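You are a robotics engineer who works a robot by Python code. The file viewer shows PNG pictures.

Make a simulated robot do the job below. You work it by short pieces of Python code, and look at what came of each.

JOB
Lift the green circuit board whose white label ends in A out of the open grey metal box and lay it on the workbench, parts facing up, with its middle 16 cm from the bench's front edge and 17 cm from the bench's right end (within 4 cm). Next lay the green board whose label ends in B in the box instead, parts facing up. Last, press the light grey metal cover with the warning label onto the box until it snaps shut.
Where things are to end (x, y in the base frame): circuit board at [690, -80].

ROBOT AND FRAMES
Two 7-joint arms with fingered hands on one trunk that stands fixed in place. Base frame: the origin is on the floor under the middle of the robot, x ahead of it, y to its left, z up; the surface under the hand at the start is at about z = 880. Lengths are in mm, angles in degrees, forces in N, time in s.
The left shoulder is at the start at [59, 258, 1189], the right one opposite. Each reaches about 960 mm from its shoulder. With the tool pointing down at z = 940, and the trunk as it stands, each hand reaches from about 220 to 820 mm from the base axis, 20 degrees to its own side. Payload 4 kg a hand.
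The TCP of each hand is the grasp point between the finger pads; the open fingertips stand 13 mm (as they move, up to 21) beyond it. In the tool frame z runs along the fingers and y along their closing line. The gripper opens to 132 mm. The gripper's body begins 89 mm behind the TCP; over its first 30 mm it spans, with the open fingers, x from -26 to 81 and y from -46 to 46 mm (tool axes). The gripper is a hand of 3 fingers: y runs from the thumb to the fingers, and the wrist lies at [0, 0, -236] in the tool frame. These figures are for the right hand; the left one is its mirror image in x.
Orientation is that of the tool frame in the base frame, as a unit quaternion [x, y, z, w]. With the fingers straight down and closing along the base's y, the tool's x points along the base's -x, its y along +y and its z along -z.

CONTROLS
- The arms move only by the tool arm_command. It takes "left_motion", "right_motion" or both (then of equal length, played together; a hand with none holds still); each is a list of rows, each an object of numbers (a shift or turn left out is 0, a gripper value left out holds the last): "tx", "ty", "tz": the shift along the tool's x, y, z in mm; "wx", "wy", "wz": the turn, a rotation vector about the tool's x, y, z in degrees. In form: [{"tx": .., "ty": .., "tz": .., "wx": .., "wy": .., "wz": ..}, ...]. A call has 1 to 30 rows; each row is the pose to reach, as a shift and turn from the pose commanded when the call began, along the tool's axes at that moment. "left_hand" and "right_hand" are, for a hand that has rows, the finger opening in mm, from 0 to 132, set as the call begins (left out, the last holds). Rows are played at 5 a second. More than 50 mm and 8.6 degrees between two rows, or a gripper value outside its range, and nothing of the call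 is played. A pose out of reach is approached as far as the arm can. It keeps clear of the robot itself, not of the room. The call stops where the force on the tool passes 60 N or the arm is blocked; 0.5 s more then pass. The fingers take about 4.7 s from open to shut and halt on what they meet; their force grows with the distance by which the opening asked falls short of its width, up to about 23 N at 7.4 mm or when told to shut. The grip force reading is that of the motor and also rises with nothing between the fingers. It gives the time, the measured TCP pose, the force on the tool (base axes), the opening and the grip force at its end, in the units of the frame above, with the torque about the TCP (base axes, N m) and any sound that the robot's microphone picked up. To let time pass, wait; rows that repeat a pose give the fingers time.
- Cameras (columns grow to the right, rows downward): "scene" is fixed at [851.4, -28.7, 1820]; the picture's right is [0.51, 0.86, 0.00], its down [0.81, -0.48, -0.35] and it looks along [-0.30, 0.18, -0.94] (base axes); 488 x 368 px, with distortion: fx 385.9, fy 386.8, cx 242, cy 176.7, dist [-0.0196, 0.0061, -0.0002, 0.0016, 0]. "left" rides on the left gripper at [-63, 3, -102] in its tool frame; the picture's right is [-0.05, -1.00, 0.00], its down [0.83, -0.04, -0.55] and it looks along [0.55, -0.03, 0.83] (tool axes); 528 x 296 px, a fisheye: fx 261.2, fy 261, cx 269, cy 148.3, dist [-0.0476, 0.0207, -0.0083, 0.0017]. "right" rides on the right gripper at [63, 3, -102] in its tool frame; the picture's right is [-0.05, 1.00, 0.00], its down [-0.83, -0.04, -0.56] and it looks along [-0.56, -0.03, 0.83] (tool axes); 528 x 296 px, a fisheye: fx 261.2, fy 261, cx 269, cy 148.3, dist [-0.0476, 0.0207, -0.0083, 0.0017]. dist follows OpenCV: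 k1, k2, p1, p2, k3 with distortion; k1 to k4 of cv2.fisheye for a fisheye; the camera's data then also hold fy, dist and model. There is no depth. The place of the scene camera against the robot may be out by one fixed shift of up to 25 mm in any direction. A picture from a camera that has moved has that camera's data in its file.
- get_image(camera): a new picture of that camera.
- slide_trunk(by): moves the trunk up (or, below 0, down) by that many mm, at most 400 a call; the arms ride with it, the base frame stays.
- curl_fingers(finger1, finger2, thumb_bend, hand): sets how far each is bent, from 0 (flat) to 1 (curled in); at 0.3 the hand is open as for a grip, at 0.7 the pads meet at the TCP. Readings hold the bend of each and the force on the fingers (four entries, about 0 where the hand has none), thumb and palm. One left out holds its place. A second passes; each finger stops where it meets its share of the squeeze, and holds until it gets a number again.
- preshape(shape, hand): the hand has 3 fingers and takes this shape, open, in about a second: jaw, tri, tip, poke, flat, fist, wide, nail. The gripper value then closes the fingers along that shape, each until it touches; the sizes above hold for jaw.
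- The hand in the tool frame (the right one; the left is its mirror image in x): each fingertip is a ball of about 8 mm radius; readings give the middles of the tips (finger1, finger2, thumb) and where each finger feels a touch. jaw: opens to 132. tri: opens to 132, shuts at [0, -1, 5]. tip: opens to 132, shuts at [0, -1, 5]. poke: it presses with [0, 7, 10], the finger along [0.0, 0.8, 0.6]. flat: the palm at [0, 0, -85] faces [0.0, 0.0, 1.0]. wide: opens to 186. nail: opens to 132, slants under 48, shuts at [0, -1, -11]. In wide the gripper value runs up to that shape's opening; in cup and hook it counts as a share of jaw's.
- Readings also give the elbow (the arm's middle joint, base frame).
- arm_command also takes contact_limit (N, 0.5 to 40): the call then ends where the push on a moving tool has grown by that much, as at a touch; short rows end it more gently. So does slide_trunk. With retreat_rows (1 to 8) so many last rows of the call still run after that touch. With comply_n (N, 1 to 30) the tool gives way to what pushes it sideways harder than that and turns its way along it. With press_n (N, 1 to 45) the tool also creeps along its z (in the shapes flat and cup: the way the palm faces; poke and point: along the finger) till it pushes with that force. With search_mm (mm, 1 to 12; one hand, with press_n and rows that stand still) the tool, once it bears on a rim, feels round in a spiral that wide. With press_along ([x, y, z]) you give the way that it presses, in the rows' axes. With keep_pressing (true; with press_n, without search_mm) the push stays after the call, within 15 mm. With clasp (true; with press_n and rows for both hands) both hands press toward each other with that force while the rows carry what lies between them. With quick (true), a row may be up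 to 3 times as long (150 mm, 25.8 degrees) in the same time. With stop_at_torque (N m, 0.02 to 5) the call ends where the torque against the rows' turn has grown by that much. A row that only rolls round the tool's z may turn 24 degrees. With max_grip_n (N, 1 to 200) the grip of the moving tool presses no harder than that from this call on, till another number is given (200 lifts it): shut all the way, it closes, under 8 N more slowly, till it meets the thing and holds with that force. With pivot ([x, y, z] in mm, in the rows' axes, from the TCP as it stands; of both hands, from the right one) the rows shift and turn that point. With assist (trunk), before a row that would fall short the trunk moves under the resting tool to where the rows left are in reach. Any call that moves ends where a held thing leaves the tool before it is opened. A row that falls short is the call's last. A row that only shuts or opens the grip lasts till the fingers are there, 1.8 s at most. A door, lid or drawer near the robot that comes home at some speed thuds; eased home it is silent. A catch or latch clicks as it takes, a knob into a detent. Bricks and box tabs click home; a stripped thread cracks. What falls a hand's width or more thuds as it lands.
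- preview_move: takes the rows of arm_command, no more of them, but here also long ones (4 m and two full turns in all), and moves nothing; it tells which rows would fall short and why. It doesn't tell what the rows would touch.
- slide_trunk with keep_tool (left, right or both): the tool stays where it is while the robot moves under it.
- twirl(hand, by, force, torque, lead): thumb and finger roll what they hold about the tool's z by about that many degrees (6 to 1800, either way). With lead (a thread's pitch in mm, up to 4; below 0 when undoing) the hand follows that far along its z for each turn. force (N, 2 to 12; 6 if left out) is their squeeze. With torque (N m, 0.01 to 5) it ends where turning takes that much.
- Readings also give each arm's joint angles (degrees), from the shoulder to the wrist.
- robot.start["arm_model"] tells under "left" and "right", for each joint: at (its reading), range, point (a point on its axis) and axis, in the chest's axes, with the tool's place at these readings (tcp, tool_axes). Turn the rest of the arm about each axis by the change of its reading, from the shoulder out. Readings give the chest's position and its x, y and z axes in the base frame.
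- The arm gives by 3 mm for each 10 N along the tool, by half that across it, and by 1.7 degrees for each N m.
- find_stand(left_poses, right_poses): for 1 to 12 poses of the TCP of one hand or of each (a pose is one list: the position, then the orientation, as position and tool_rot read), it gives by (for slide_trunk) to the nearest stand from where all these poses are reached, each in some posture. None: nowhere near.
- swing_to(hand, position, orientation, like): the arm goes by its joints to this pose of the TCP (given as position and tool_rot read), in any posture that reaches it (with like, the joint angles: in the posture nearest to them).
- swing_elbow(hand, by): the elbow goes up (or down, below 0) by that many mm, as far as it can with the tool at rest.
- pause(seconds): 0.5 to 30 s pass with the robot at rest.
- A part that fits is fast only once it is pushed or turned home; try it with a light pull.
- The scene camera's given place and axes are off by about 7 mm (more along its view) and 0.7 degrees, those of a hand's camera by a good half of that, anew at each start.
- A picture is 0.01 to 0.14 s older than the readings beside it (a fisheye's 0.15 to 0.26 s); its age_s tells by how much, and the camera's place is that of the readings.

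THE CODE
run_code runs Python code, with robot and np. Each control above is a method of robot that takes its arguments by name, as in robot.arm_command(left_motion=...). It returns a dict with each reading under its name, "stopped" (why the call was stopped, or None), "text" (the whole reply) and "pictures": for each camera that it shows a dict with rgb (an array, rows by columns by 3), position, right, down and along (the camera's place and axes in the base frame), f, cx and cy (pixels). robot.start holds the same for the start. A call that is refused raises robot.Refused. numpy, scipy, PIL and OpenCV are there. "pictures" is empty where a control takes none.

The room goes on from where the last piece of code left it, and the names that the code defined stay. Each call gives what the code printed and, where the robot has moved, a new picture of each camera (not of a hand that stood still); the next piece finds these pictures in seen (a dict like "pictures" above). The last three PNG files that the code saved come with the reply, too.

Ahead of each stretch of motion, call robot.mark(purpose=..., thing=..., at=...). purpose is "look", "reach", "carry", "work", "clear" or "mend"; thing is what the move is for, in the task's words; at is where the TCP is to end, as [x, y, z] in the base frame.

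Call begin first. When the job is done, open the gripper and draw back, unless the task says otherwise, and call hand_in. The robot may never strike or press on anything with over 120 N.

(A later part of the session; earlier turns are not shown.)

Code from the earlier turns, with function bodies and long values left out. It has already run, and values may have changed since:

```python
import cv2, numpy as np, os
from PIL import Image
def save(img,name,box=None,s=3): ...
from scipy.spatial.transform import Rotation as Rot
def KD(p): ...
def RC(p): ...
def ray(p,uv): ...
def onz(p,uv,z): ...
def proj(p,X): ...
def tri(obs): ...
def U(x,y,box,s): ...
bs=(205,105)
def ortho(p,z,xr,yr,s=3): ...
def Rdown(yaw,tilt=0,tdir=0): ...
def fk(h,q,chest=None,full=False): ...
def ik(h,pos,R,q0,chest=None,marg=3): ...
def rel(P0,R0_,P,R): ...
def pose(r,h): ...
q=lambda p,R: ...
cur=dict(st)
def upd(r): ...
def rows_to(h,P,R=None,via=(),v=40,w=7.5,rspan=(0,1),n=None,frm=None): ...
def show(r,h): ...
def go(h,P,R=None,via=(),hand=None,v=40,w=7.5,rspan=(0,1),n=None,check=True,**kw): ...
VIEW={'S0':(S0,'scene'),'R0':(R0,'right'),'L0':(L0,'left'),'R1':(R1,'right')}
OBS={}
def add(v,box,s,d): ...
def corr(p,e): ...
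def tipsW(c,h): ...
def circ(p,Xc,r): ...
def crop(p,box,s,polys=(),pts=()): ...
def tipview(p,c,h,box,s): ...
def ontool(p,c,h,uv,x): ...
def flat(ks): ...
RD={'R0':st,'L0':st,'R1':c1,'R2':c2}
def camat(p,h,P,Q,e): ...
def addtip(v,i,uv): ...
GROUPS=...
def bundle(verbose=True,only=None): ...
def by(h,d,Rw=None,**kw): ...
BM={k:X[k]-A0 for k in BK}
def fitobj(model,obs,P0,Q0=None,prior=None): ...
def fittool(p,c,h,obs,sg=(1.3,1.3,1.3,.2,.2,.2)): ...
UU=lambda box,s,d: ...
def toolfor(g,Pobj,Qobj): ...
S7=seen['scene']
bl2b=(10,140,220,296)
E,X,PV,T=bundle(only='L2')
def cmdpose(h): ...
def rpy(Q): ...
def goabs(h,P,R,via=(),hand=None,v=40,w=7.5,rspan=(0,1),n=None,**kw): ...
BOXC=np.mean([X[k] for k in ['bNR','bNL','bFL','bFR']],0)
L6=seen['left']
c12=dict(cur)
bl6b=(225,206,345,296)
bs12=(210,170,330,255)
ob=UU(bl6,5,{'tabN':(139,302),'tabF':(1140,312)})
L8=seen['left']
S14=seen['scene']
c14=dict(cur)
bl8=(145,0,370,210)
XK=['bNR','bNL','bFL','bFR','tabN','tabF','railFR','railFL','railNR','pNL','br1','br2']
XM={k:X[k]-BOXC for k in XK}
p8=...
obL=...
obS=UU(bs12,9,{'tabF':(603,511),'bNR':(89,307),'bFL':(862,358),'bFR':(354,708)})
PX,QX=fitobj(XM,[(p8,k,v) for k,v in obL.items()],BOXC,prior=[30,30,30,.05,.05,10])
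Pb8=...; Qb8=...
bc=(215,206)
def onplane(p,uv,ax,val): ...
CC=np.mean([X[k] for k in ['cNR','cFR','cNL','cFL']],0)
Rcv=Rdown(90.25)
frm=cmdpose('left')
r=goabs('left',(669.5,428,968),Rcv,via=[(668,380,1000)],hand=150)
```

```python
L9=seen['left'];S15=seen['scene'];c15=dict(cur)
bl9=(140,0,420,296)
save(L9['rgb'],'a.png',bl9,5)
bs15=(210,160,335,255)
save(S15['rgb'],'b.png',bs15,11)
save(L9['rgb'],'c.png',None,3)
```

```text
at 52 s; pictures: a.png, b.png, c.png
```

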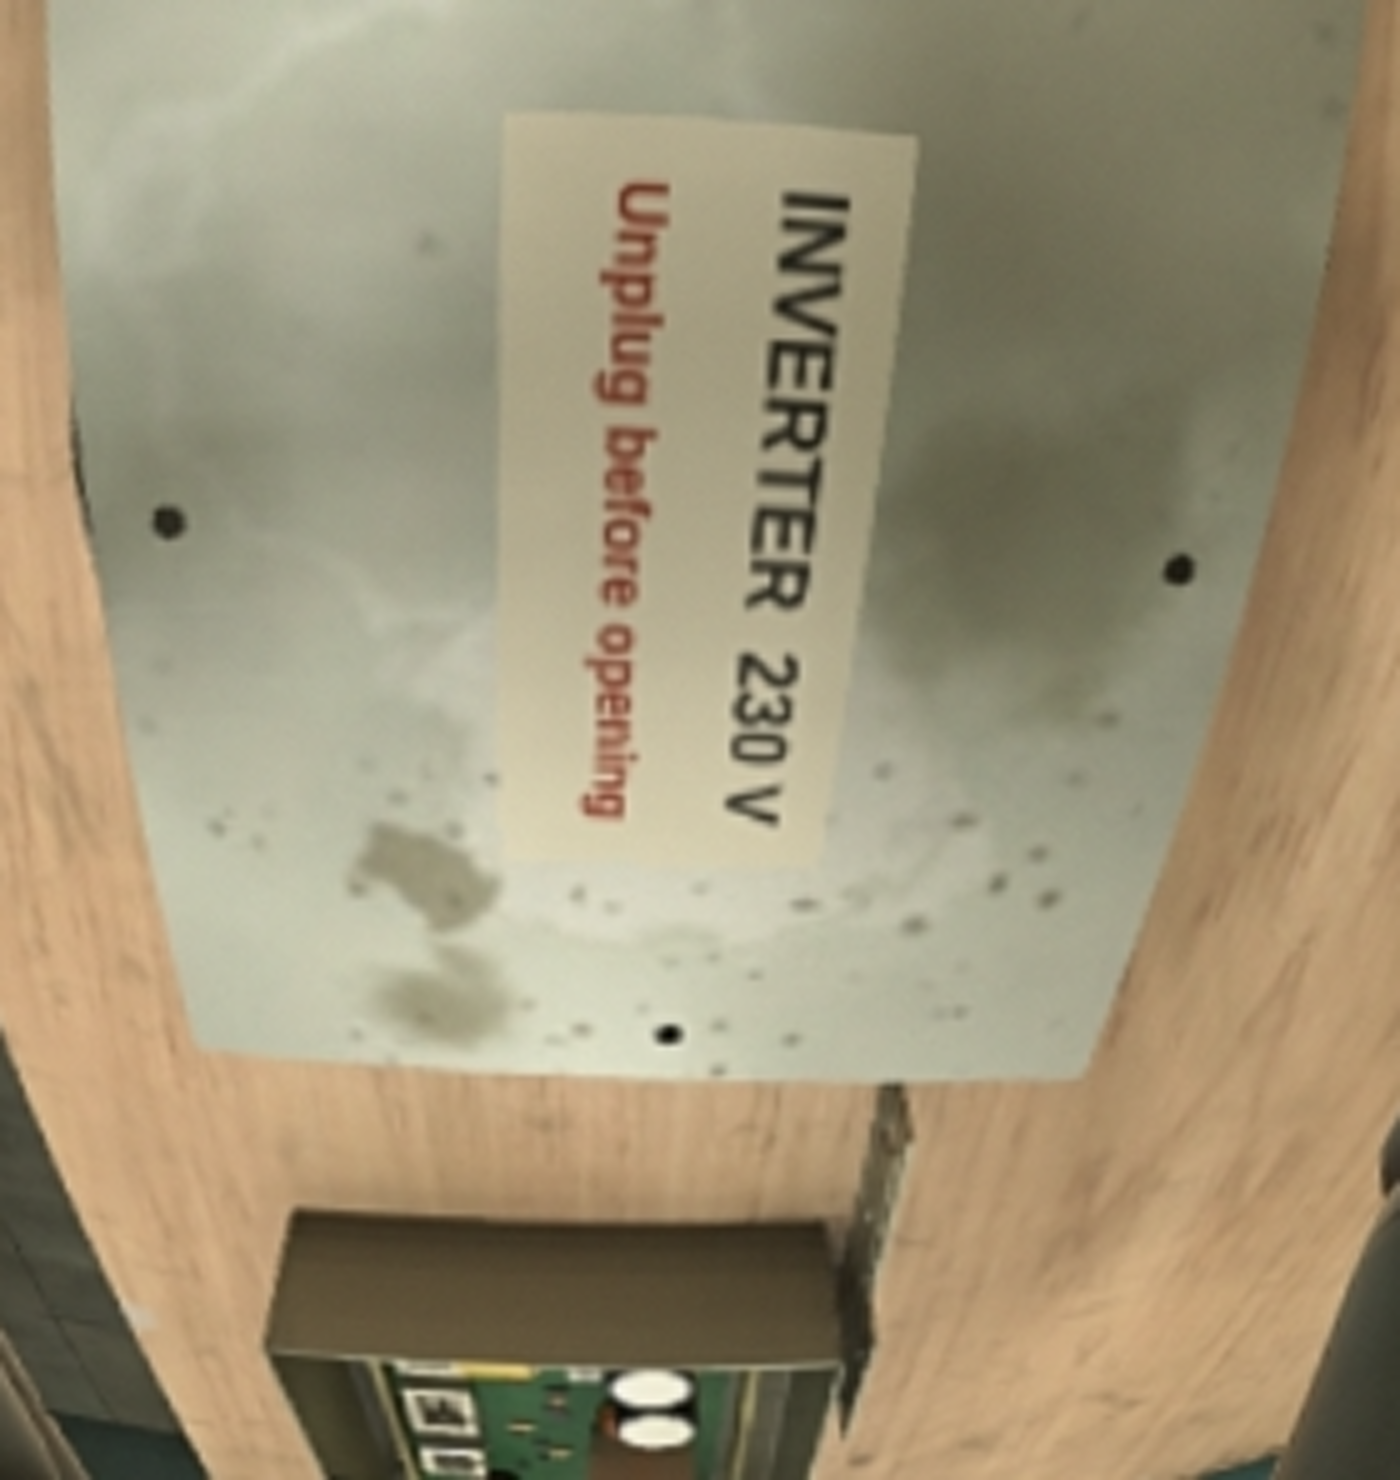

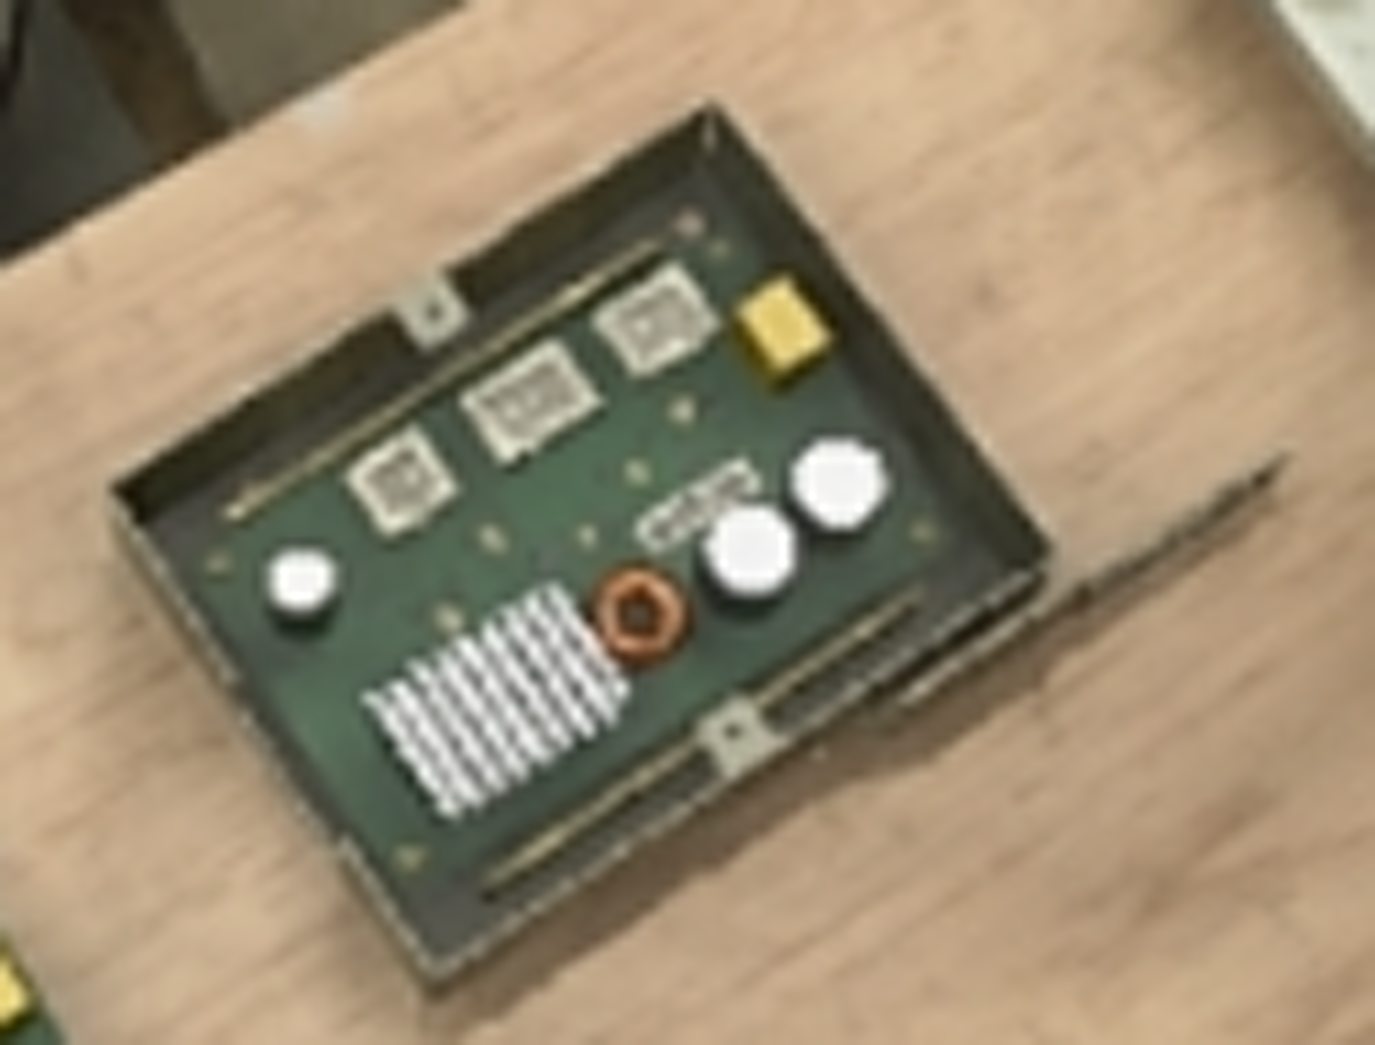

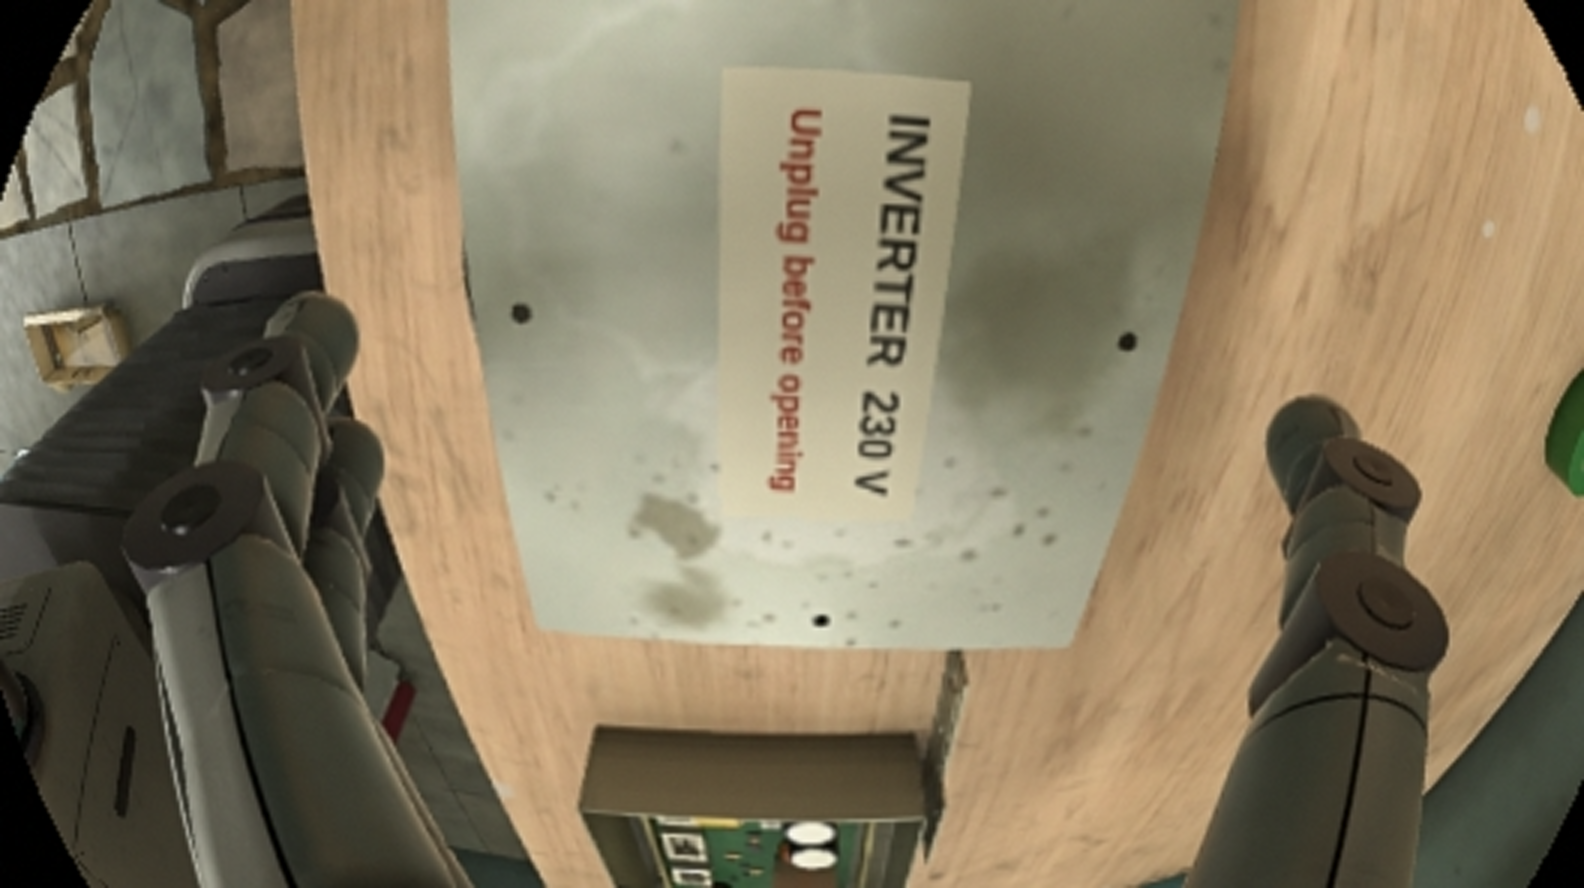

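```python
VIEW['L9']=(L9,'left');RD['L9']=c15;VIEW['L8']=(L8,'left');RD['L8']=c14;VIEW['L6']=(L6,'left');RD['L6']=c12
for k,uv in ob.items(): OBS[k]['L6']=uv
add('L8',bl6b,8,{'t_2':(79,132),'a_NL':(124,233),'a_FL':(703,202),'a_cap2':(609,391),'a_cap1':(602,502),'a_y':(338,355)})
add('L8',bl8,6,{'m_tabN':(157,582),'m_tabF':(1135,555),'m_bFR':(1122,1140),'m_pNL':(248,20),'n_Acoil':(796,488),'n_Acap1':(855,297),'n_Acap2':(843,94),'n_smd5':(525,211),'n_smd4':(574,337)})
add('S0',bs15,11,{'m_tabN':(433,311),'m_tabF':(737,734),'m_bNR':(106,485),'m_bNL':(714,98),'m_bFL':(1056,548),'m_bFR':(433,976),'m_pNL':(688,223),'n_Acoil':(640,614),'n_Acap1':(751,550),'n_Acap2':(839,482),'n_smd5':(682,410),'n_smd4':(637,471)})
add('L9',bl9,5,{'chN':(169,522),'chF':(1179,570),'chR':(668,1034),'cNR':(198,1048),'cFR':(1086,1078),'m_bNL':(264,1350),'m_bFL':(841,1363),'n_Acap2':(651,1387),'n_Acap1':(656,1431),'t_4':(138,1318),'t_spot':(860,1460)})
addtip('L9',0,U(312,338,(0,0),3));addtip('L9',1,U(343,460,(0,0),3));addtip('L9',2,U(1312,442,(0,0),3))
GROUPS+=[['m_bNR','m_bNL','m_bFL','m_bFR','bNR','bFL'],['m_tabN','m_tabF','tabN','tabF']]
import time;t0=time.time()
E,X,PV,T=bundle(only='L9');print(time.time()-t0)
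print({k:X[k] for k in X if k[:2] in('m_','n_') or k[0] in 'bc' or k[:3]=='tab'})
for uv,x in [((1312,442),0),((1372,466),-10),((1386,602),-11),((312,338),-12),((252,364),-22),((190,508),-23)]:
    P,Q=T['L9'];p=PV['L9'];o=Q.inv().apply(p['position']-P);d=Q.inv().apply(ray(p,U(*uv,(0,0),3)));print(o+d*(x-o[0])/d[0])
```

```text
cost 108.47068515329734
scene [-0.71, -3.52, 3.41, -0.3, 0.42, 0.62]
right [-0.17, -1.58, -6.95, -0.01, 0.46, -0.75]
left [4.31, 3.94, 6.04, 0.1, 0.32, 0.32]
R0 [-0.43, 0.94, 1.35, 0.01, 0.01, -0.04] [ 562.1  -59.3 1153.3]
L0 [-0.08, -0.18, 0.5, -0.07, -0.05, -0.05] [ 510.8  439.6 1192.5]
R1 [-0.82, 0.58, 0.37, 0.09, 0.15, 0.19] [ 669.1  105.9 1030.8]
R2 [1.17, 0.12, -1.38, -0.05, 0.01, 0.16] [661.1 120.3 942.7]
R3 [-0.38, 0.9, 1.18, -0.08, -0.12, 0.03] [660.  121.7 908.1]
L1 [-0.26, -0.73, -0.32, -0.1, 0.04, -0.04] [ 753.5  244.  1172. ]
L2 [3.32, 0.15, -3.4, -0.04, -0.05, -0.07] [753.8 244.9 997.6]
L9 [0.06, -0.24, 1.71, 0.01, -0.06, 0.03] [668.8 428.1 966.4]
L8 [-0.99, -2.47, -0.31, -0.02, 0.06, 0.03] [665.1 143.7 993.8]
L6 [-1.56, 0.92, -0.07, -0.01, 0.01, 0.12] [661.  118.8 963.5]
tips [[0.3, 1.0], [1.4, -1.9], [-1.9, 1.4], [-0.3, 0.2], [0.4, -1.8], [-2.4, -0.0], [-2.3, 2.0], [0.3, -2.5], [-0.1, -1.0], [-0.6, 0.4], [0.3, -1.0], [0.8, 0.3], [0.3, -0.6], [2.1, 1.4], [0.1, 3.1], [1.9, -0.1], [-0.6, 0.1], [0.9, 1.8]]
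cNR [602.1 343.9 935.2] {'S0': 0.6, 'R0': 1.0, 'R1': 0.1, 'L2': 0.2, 'L9': 0.3}
cFR [736.8 344.7 935.5] {'S0': 0.2, 'R0': 0.6, 'R1': 0.5, 'L9': 0.3}
chN [612.1 429.5 935.6] {'S0': 0.1, 'R0': 0.3, 'R1': 0.2, 'L9': 0.1}
chR [672.2 353.9 935.5] {'S0': 0.2, 'R0': 0.2, 'R1': 0.5, 'L2': 0.3, 'L9': 0.1}
chF [726.4 429.7 935.5] {'S0': 0.2, 'R0': 0.3, 'R1': 0.3, 'L2': 0.2, 'L9': 0.2}
t_spot [754.1  87.1 880.9] {'S0': 0.2, 'R0': 0.1, 'R1': 0.4, 'R2': 0.3, 'L1': 0.4, 'L2': 0.1, 'L9': 0.3}
t_4 [532.2 159.5 880.9] {'S0': 0.2, 'R0': 0.1, 'L0': 0.2, 'L1': 0.1, 'L9': 0.3}
n_Acap1 [680.9 179.7 913.1] {'L8': 0.1, 'S0': 0.3, 'L9': 0.1}
n_Acap2 [678.2 204.5 912.8] {'L8': 0.0, 'S0': 0.1, 'L9': 0.0}
m_bNL [590.3 227.3 922.5] {'S0': 0.1, 'L9': 0.1}
m_bFL [717.9 234.1 922.5] {'S0': 0.3, 'L9': 0.1}
1.5061655044555664
{'bNR': array([586.2,  68.5, 922.5]), 'bNL': array([586. , 232. , 922.3]), 'bFL': array([713.8, 232.1, 922.4]), 'bFR': array([713.3,  68.4, 922.6]), 'tabN': array([592.2, 150.3, 922.8]), 'tabF': array([706.7, 150. , 922.8]), 'cNR': array([602.1, 343.9, 935.2]), 'cFR': array([736.8, 344.7, 935.5]), 'cNL': array([600.9, 513.8, 935.5]), 'cFL': array([736. , 514.5, 935.6]), 'chN': array([612.1, 429.5, 935.6]), 'chR': array([672.2, 353.9, 935.5]), 'chF': array([726.4, 429.7, 935.5]), 'chL': array([673.2, 506.8, 935.6]), 'br1': array([719.8, 184.1, 919.5]), 'br2': array([719.8, 235.2, 919.2]), 'm_tabN': array([600.2, 146.8, 922.8]), 'm_tabF': array([715.2, 152. , 922.8]), 'm_bFR': array([725.9,  69.3, 922.5]), 'm_pNL': array([600.3, 219. , 874.2]), 'n_Acoil': array([677.6, 153.5, 896.5]), 'n_Acap1': array([680.9, 179.7, 913.1]), 'n_Acap2': array([678.2, 204.5, 912.8]), 'n_smd5': array([641.3, 189.2, 889.6]), 'n_smd4': array([648.3, 172.3, 890.5]), 'm_bNL': array([590.3, 227.3, 922.5]), 'm_bFL':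 array([717.9, 234.1, 922.5])}
[  0.  -85.    0.1]
[-10.  -78.4 -21.9]
[-11.  -59.2 -50.5]
[-12.   82.4  -0.4]
[-22.   71.9 -27.5]
[-23.   59.2 -55.8]
at 52 s; pictures: none, as the robot has not moved
```

```python
CC=np.mean([X[k] for k in ['cNR','cFR','cNL','cFL']],0)
Qc0=Rot.from_euler('z',0.33,degrees=True)
CM={k:Qc0.inv().apply(X[k]-CC) for k in ['cNR','cFR','cNL','cFL','chN','chR','chF','chL']}
for k,u in {'lb1':(503,111),'lb2':(920,136),'lb3':(821,867),'lb4':(500,862)}.items(): CM[k]=Qc0.inv().apply(onz(PV['L9'],U(*u,bl9,5),CC[2])-CC)
print(CC,CM)
r=by('left',(0,1,-30.3),v=7,hand=143,contact_limit=3)
if r['stopped'] is None:
    r=upd(robot.arm_command(left_motion=[{'tz':0}],left_hand=122,max_grip_n=16));show(r,'left')
```

```text
[669.  429.2 935.5] {'cNR': array([-67.3, -85. ,  -0.2]), 'cFR': array([ 67.4, -84.9,   0. ]), 'cNL': array([-67.6,  85. ,   0.1]), 'cFL': array([67.5, 84.9,  0.1]), 'chN': array([-56.9,   0.6,   0.2]), 'chR': array([  2.8, -75.3,   0.1]), 'chF': array([57.4,  0.2,  0.1]), 'chL': array([ 4.7, 77.6,  0.1]), 'lb1': array([-19.7,  44.9,   0. ]), 'lb2': array([20.5, 45. ,  0. ]), 'lb3': array([ 20.2, -44.2,   0. ]), 'lb4': array([-20.1, -45.2,   0. ])}
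t 53.9 stopped None
   position [670.7, 429.1, 936.1]
   ft_force [-0.6, 0.1, 0.4]
   moment [-0.01, -0.01, 0.0]
   gripper_width 144.3
   grip_force 0.0
   finger forces [0.0, 0.0, 0.0, 0.1, 0.0, 0.1]
   fingertips [[-12.8, 78.9, 2.5], [12.1, 80.0, 1.6], [-0.2, -79.6, 0.6]]
   joint angles [143.8, 59.9, -101.8, 72.2, -80.5, 106.8, 12.4]
   rpy [90.16, 0.16, -0.0]
   * left joints allow a turn about the tool's z of [180.0, -160.0]
t 54.9 stopped None
   position [670.3, 429.2, 935.4]
   ft_force [0.6, -0.5, 2.6]
   moment [0.02, 0.0, 0.0]
   gripper_width 129.7
   grip_force 16.1
   finger forces [7.1, 6.7, 0.0, 0.0, 14.2, 0.0]
   fingertips [[-11.9, 73.4, 5.3], [12.0, 73.1, 4.6], [0.9, -75.6, 4.0]]
   joint angles [143.8, 59.8, -101.8, 72.1, -80.5, 106.8, 12.3]
   rpy [90.16, 0.08, 0.08]
   * left_mean force [0.11, 0.1, 0.56]
   * left_touch [[-10.5, 66.8, 1.0], [12.0, 67.0, 1.3], [-0.2, -67.7, 1.5]]
   * right_mean force [0.04, 0.02, -0.04]
   * left joints allow a turn about the tool's z of [180.0, -160.0]
at 55 s; pictures: scene, left
```

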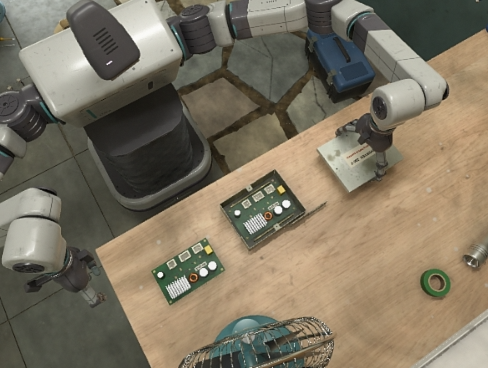

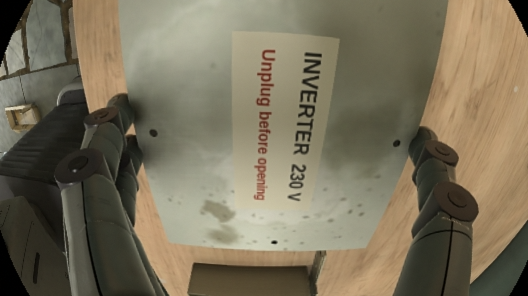

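```python
L10=seen['left'];c16=dict(cur)
robot.mark(purpose='carry',thing='light grey metal cover',at=[658,149,925])
P_,Q_=pose(cur,'left')
r=by('left',(0,-4,26),via=[P_+[0,0,18]],v=7)
```

```text
t 56.4 stopped None
   position [671.0, 423.4, 961.8]
   ft_force [-0.7, -0.2, -0.7]
   moment [0.01, -0.03, 0.0]
   gripper_width 129.7
   grip_force 16.7
   finger forces [8.4, 7.7, 0.1, 0.0, 16.0, 0.0]
   fingertips [[-11.9, 73.4, 5.3], [12.1, 73.4, 4.6], [0.9, -75.6, 4.0]]
   joint angles [145.3, 58.0, -100.7, 69.8, -80.3, 109.5, 12.1]
   rpy [90.16, 0.08, 0.08]
   * left_touch [[-10.9, 67.9, 2.2], [12.4, 67.6, 1.8], [-0.1, -68.8, 1.9]]
   * left joints allow a turn about the tool's z of [180.0, -160.0]
at 56 s; pictures: scene, left
```

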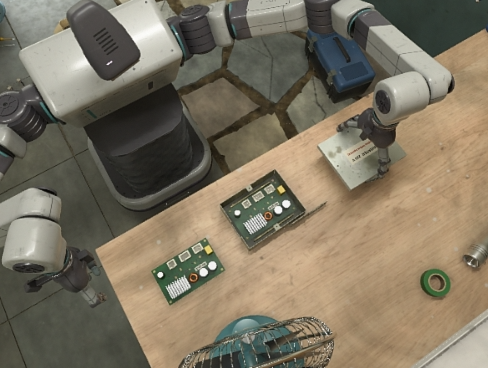

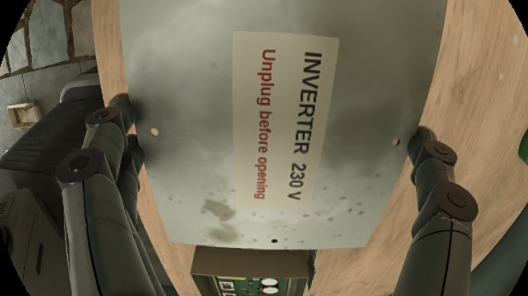

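```python
L11=seen['left'];c17=dict(cur)
BOXC=np.mean([X[k] for k in ['bNR','bNL','bFL','bFR']],0);XM={k:X[k]-BOXC for k in XK}
PX,QX=fitobj(XM,[(PV[v],k[2:],uv) for k in OBS if k[:2]=='m_' and k!='m_pNL' for v,uv in OBS[k].items()],BOXC,prior=[30,30,.05,.05,.05,10])
yawX=QX.as_euler('zyx',degrees=True)[0]
r=goabs('left',(PX[0]+1,PX[1],949),Rdown(90.25+yawX-0.33),via=[(663,260,966)],v=32)
```

```text
fit [658.  149.2 922.5] yaw,pitch,roll [ 2.7 -0.  -0. ] res [0.6 0.1 0.6 0.3 1.  0.6 0.5 0.2 0.5 0.4 0.1]
t 59.1 stopped None
   position [660.1, 147.7, 949.8]
   ft_force [-0.2, 0.4, -1.8]
   moment [0.0, 0.0, -0.01]
   gripper_width 128.7
   grip_force 16.5
   finger forces [9.0, 7.9, 0.1, 0.0, 16.4, 0.1]
   fingertips [[-11.9, 73.4, 5.3], [12.1, 73.4, 4.6], [0.9, -75.6, 4.0]]
   joint angles [141.5, 34.7, -97.6, 78.1, -70.3, 101.6, 46.7]
   rpy [92.68, 0.08, -0.25]
   * left_touch [[-12.2, 67.0, 2.5], [11.4, 66.2, 2.4], [-0.4, -69.3, 1.8]]
   * left joints allow a turn about the tool's z of [220.0, -130.0]
at 59 s; pictures: scene, left
```

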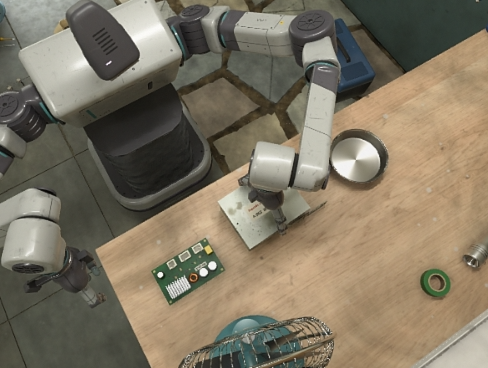

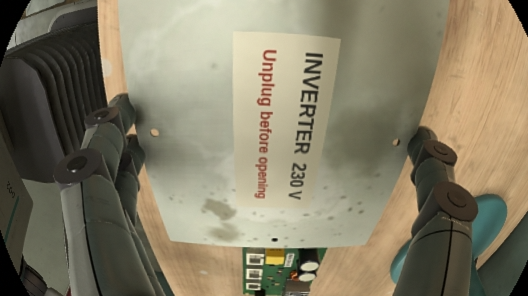

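```python
L12=seen['left'];S18=seen['scene'];c18=dict(cur)
R9=robot.get_image(camera='right')['pictures']['right']
save(L12['rgb'],'a.png',bl9,5)
save(S18['rgb'],'b.png',bs15,11)
br9=(190,216,330,296)
save(R9['rgb'],'c.png',br9,9)
```

```text
at 59 s; pictures: a.png, b.png, c.png
```

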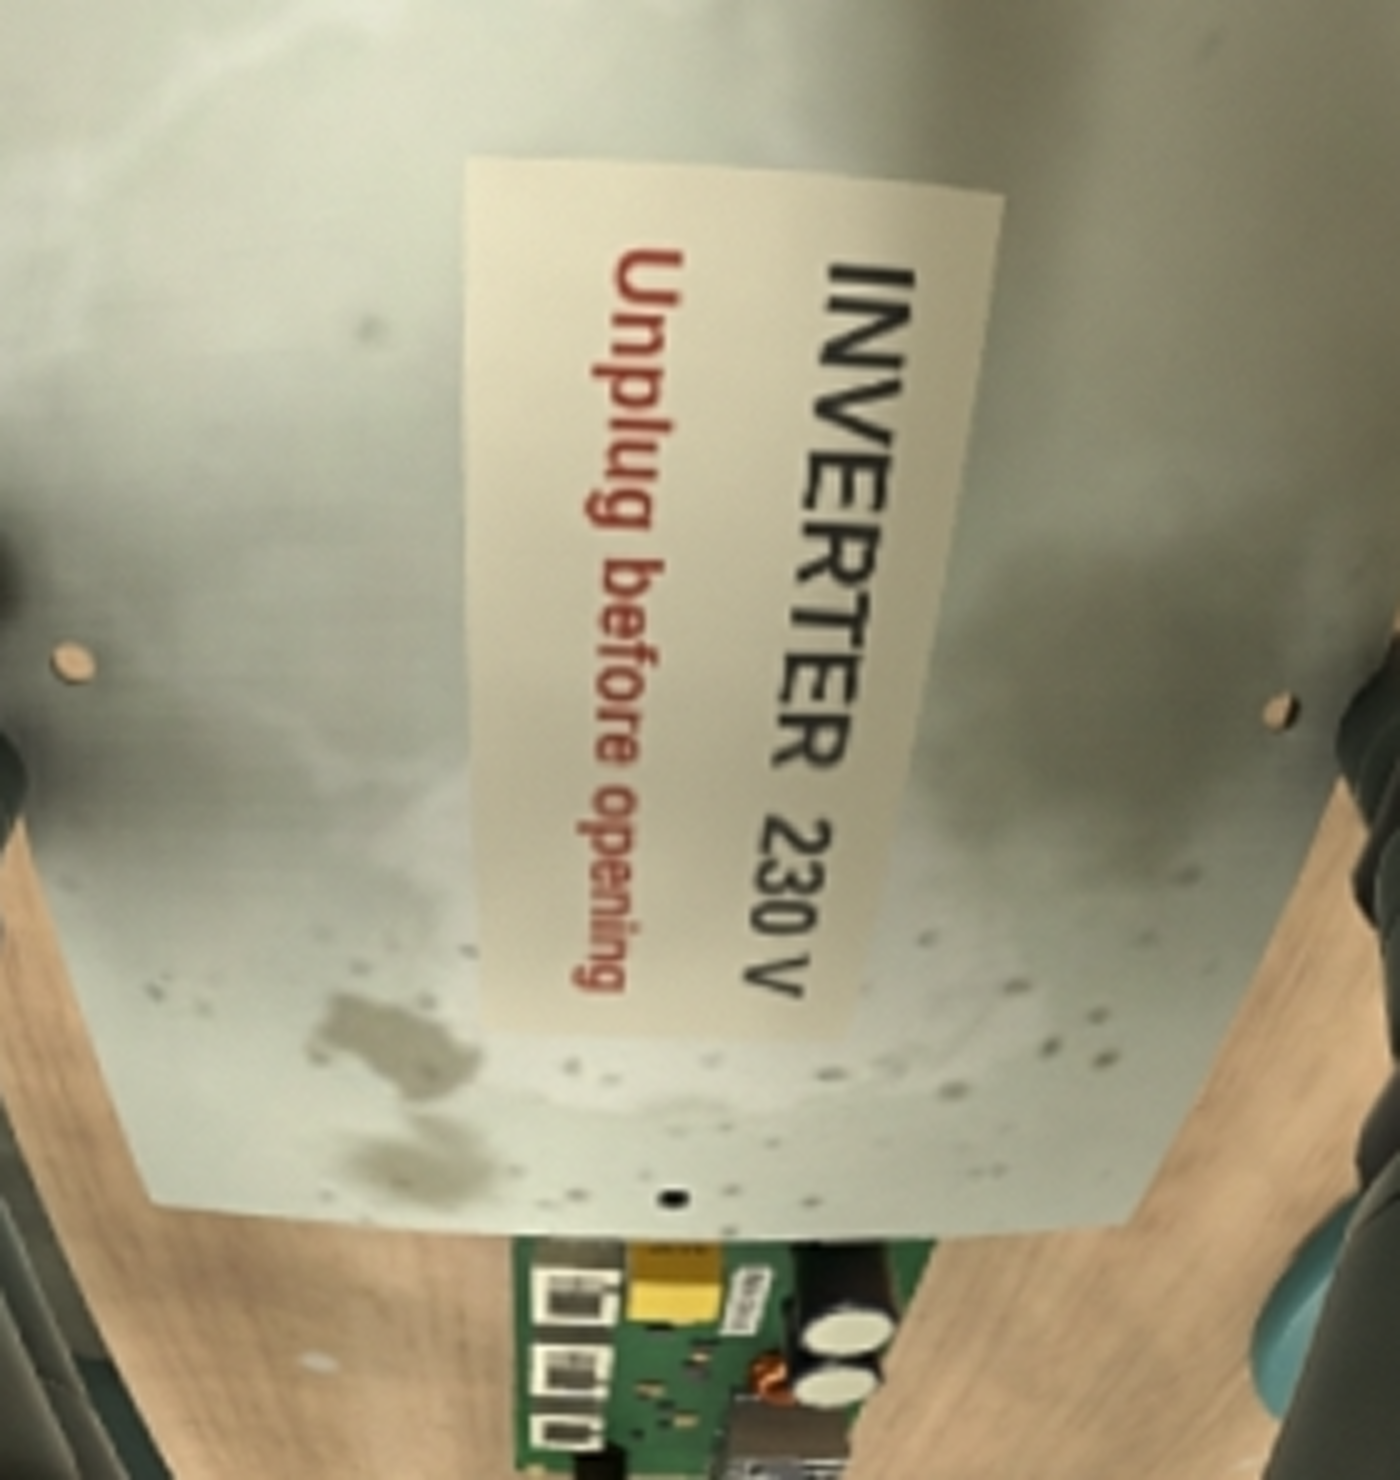

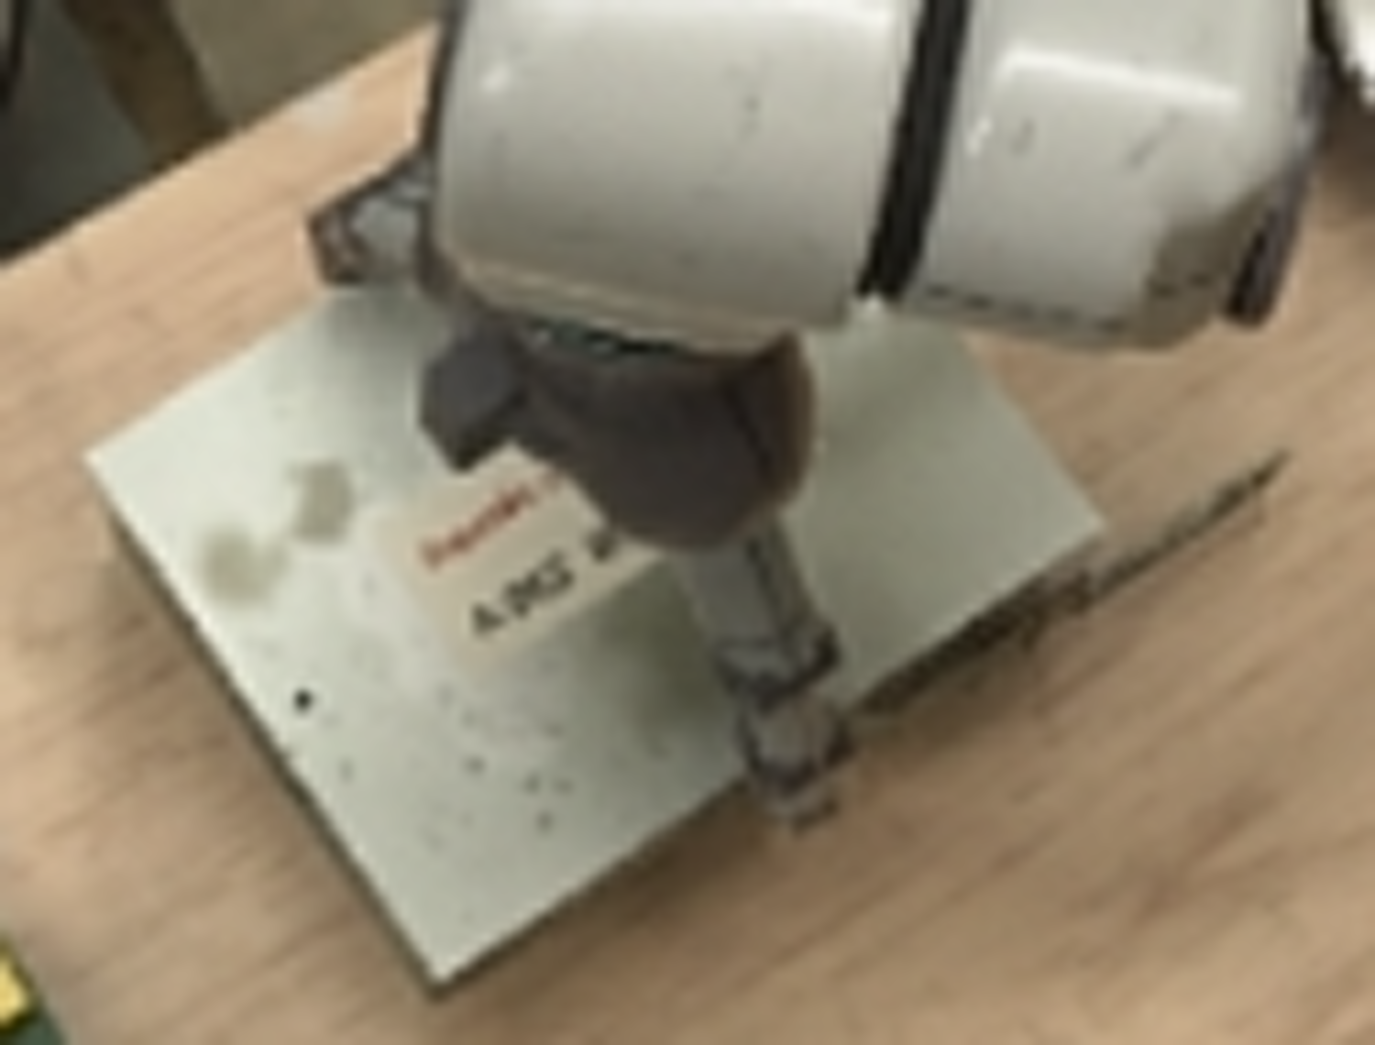

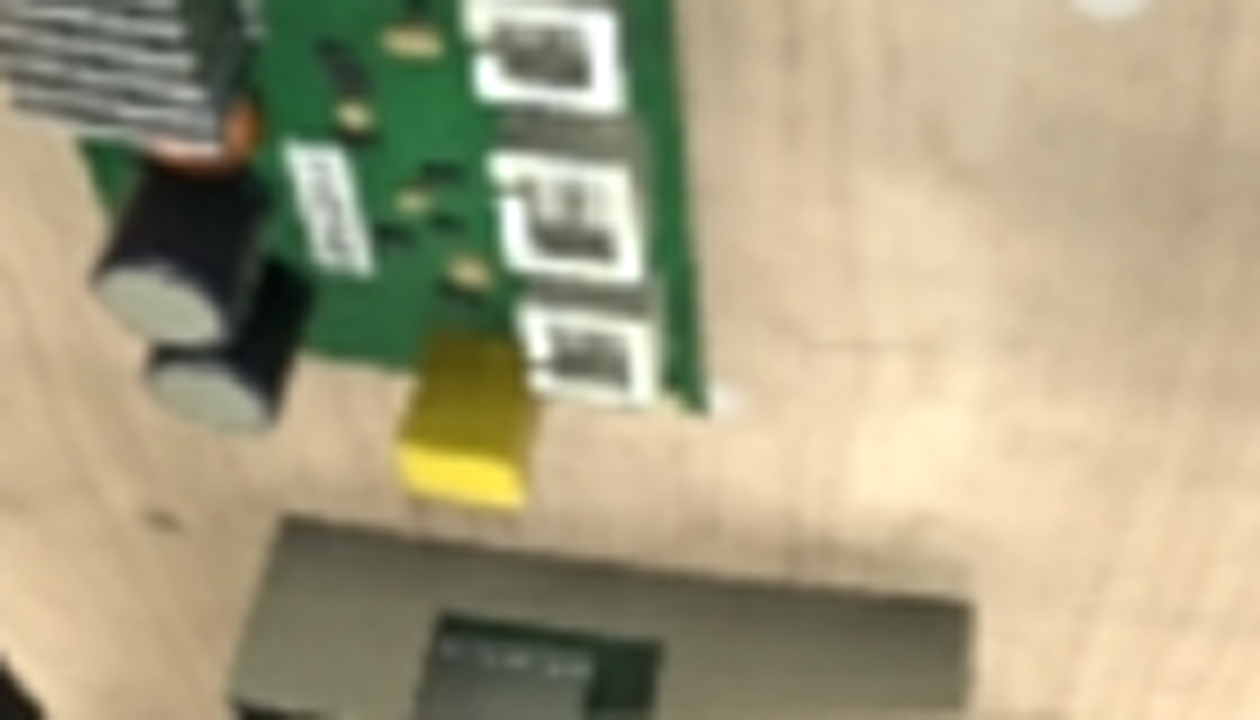

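```python
ob12=UU(bl9,5,{'t_1':(319,1361),'a_cap2':(848,1332),'a_cap1':(835,1385),'a_y':(674,1304),'a_NR':(533,1473)});ob12['t_4']=np.array([106.5,68.5])
p12,T12=fittool(L12,c18,'left',{k:v for k,v in ob12.items() if k!='t_4'},sg=(1.5,1.5,1.3,.15,.15,.15))
print(proj(p12,X['t_4']))
oc=UU(bl9,5,{'chN':(72,664),'chF':(1281,711),'chR':(674,1198),'cNR':(151,1201),'cFR':(1131,1222),'lb1':(466,154),'lb2':(1007,194),'lb3':(850,1041),'lb4':(481,1035)})
ocs=UU(bs15,11,{'cNR':(82,458),'cFR':(438,984),'cFL':(1110,522),'chR':(303,698)})
Pc1,Qc1=fitobj(CM,[(p12,k,v) for k,v in oc.items()],PX+[0,0,26],QX)
Pc2,Qc2=fitobj(CM,[(PV['S0'],k,v) for k,v in ocs.items()],Pc1,Qc1,prior=[30,30,.05,.02,.02,10])
print('rel box',Pc1-PX,Pc2-PX, 'in tool',T12[1].inv().apply(Pc1-T12[0]))
print(cmdpose('left')[0])
Image.fromarray(crop(p12,np.array((85,40,145,100)),12,pts=[(proj(p12,X['t_4']),(255,0,0))])).save('a.png')
```

```text
tool [658.5 148.5 949.4] d [-1.55, 0.79, -0.43, 0.1, 0.04, -0.12] res [0.6 0.3 0.2 0.2 1. ]
[105.7  66.3]
fit [659.1 149.3 948.6] yaw,pitch,roll [2.6 0.6 0.9] res [0.1 0.5 0.3 0.3 0.6 0.5 0.4 0.9 0.2]
fit [659.1 148.8 948.6] yaw,pitch,roll [3.  0.6 0.9] res [0.2 0.5 0.8 0.2]
rel box [ 1.1  0.1 26.1] [ 1.1 -0.3 26.1] in tool [-0.7 -0.6  0.8]
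[659.3 149.2 949. ]
at 59 s; pictures: scene, a.png
```

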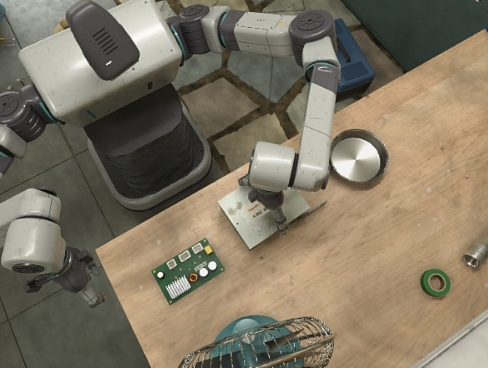

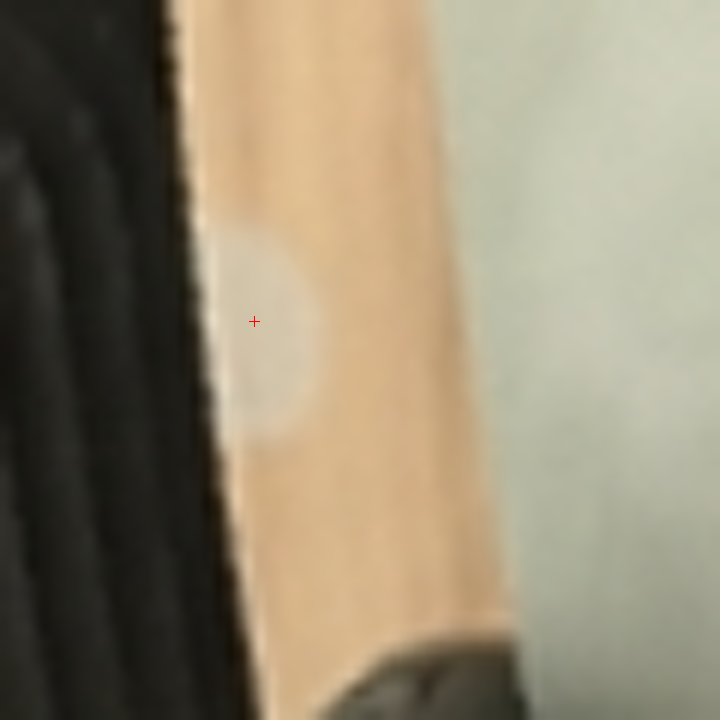

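```python
P_,Q_=pose(cur,'left')
r=go('left',P_+[-1.2,0.2,-27],Rot.from_euler('zyx',[0,-0.5,-0.8],degrees=True)*Q_,via=[P_+[-1.5,0.2,-3]],rspan=(0,0.5),v=2.5,w=1,contact_limit=4)
```

```text
t 62.4 stopped stopped in row 13 (left hand): the force on the tool changed by as much as was asked; the commanded pose now lies on the row's line, as far along as the tool got
   position [658.6, 147.3, 925.9]
   ft_force [0.2, 0.3, -0.4]
   moment [0.0, 0.03, 0.04]
   gripper_width 129.4
   grip_force 16.3
   finger forces [9.6, 7.7, 0.0, 0.0, 16.4, 0.1]
   fingertips [[-11.9, 73.4, 5.3], [11.9, 74.2, 5.1], [0.9, -75.6, 4.0]]
   joint angles [140.2, 36.2, -98.8, 80.8, -70.7, 98.3, 47.2]
   rpy [92.59, -0.34, -0.8]
   * left_touch [[-11.4, 68.2, 1.5], [12.0, 68.4, 1.4], [0.2, -67.9, 2.6]]
   * left joints allow a turn about the tool's z of [220.0, -130.0]
   * stopped in row 13 (left hand) the force on the tool changed by as much as was asked; the commanded pose now lies on the row's line, as far along as the tool got
at 62 s; pictures: scene, left
```

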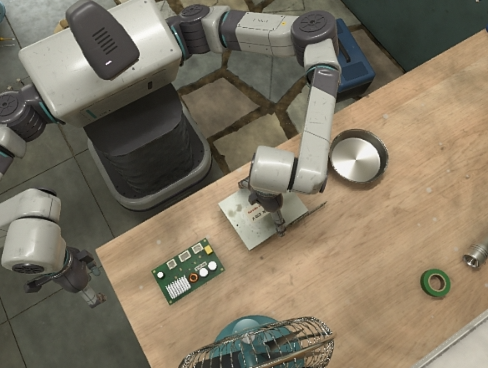

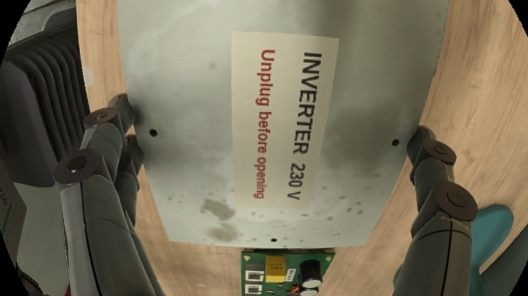

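```python
L13=seen['left'];c19=dict(cur)
robot.mark(purpose='work',thing='light grey metal cover',at=[658,148,923])
r=upd(robot.arm_command(left_motion=[{'tz':0}]*8,press_n=25));show(r,'left');print(r['text'])
```

```text
t 64.2 stopped None
   position [658.2, 146.6, 918.8]
   ft_force [-1.3, 2.1, 20.2]
   moment [0.02, -0.15, -0.01]
   gripper_width 128.6
   grip_force 16.2
   finger forces [9.3, 9.1, 0.0, 0.1, 19.0, 0.0]
   fingertips [[-12.1, 74.0, 3.9], [11.9, 74.2, 5.1], [0.8, -76.0, 3.6]]
   joint angles [139.4, 36.7, -98.8, 81.7, -71.5, 97.1, 47.5]
   rpy [92.58, -1.0, -1.11]
   * left_mean force [0.08, 1.2, 16.58]
   * left_touch [[-11.8, 67.3, -4.9], [12.1, 68.0, -3.9], [-0.1, -68.4, -2.7]]
   * right_mean force [0.12, 0.03, 0.07]
   * left joints allow a turn about the tool's z of [220.0, -130.0]
   * heard snap
time: 64.2
left_position: [658.2, 146.6, 918.8]
left_tool_rot: [0.723, -0.691, 0.013, 0.001]
left_ft_force: [-1.3, 2.1, 20.2]
left_mean force: [0.08, 1.2, 16.58]
left_moment: [0.02, -0.15, -0.01]
left_gripper_width: 128.6
left_grip_force: 16.2
left_shape: wide
left_bend: [0.3, 0.3, 0.31]
left_finger forces: [9.3, 9.1, 0.0, 0.1, 19.0, 0.0]
left_fingertips: [[-12.1, 74.0, 3.9], [11.9, 74.2, 5.1], [0.8, -76.0, 3.6]]
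left_touch: [[-11.8, 67.3, -4.9], [12.1, 68.0, -3.9], [-0.1, -68.4, -2.7]]
left_joint angles: [139.4, 36.7, -98.8, 81.7, -71.5, 97.1, 47.5]
left_elbow: [414.8, 438.1, 1090.2]
right_position: [619.3, -258.9, 965.0]
right_tool_rot: [0.709, -0.7, 0.057, -0.063]
right_ft_force: [0.8, -0.2, -0.4]
right_mean force: [0.12, 0.03, 0.07]
right_moment: [0.01, -0.01, 0.03]
right_gripper_width: 43.7
right_grip_force: 0.0
right_shape: fingers
right_bend: [0.63, 0.63, 0.53]
right_finger forces: [0.0, 0.0, 0.1, 0.0, 0.1, 0.0]
right_fingertips: [[12.3, 19.8, 5.4], [-11.9, 20.1, 5.3], [0.2, -36.6, 3.8]]
right_joint angles: [115.9, 53.5, -56.6, 116.6, 97.6, -115.3, -117.4]
right_elbow: [370.6, -514.1, 997.2]
left joints allow a turn about the tool's z of: [220.0, -130.0]
trunk travel left (down, up): [-48.0, 414.0]
chest position: [114.6, -0.5, 990.2]
chest axes: [[0.9056, 0.0003, -0.4242], [-0.0001, 1.0, 0.0006], [0.4242, -0.0005, 0.9056]]
heard: snap
at 64 s; pictures: scene, left
```

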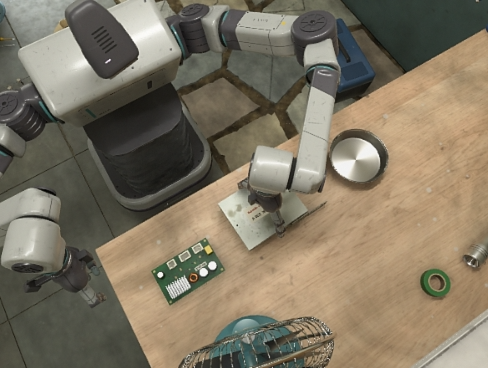

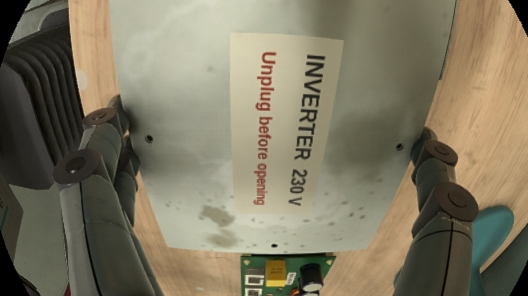

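```python
L14=seen['left'];c20=dict(cur)
Pc,Qc=cmdpose('left');print(Pc,rpy(Qc),L14['position'],L13['position'])
Ra=robot.get_image(camera='right')['pictures']['right']
dz=(cur['left_position'][2]+5.0)-Pc[2];print(dz)
rows=[{'tz':-dz*s} for s in (0.3,0.6,0.8,0.92,1,1,1,1,1)]
r=upd(robot.arm_command(left_motion=rows));show(r,'left')
Rb=robot.get_image(camera='right')['pictures']['right']
Image.fromarray(np.vstack([crop(Ra,np.array((200,256,320,296)),10),crop(Rb,np.array((200,256,320,296)),10)])).save('a.png')
```

```text
[658.1 149.2 907.2] [92.59, -0.51, -0.85] [ 651.   212.3 1019.5] [ 652.2  212.6 1026.3]
16.61963728477963
t 66.1 stopped None
   position [657.6, 147.4, 922.7]
   ft_force [-0.3, -0.1, -5.3]
   moment [-0.01, -0.06, -0.02]
   gripper_width 128.7
   grip_force 16.1
   finger forces [9.3, 8.8, 0.0, 0.1, 17.6, 0.0]
   fingertips [[-11.8, 73.3, 5.7], [12.6, 72.7, 4.5], [0.3, -74.1, 3.0]]
   joint angles [139.8, 36.5, -98.5, 81.3, -71.1, 98.2, 47.5]
   rpy [92.75, -0.43, -1.04]
   * left_mean force [0.07, 0.03, -5.3]
   * left_touch [[-12.2, 67.6, -2.4], [11.9, 66.9, -3.3], [-0.5, -69.0, 1.5]]
   * right_mean force [-0.18, -0.5, 0.0]
   * left joints allow a turn about the tool's z of [220.0, -130.0]
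at 66 s; pictures: scene, left, a.png
```

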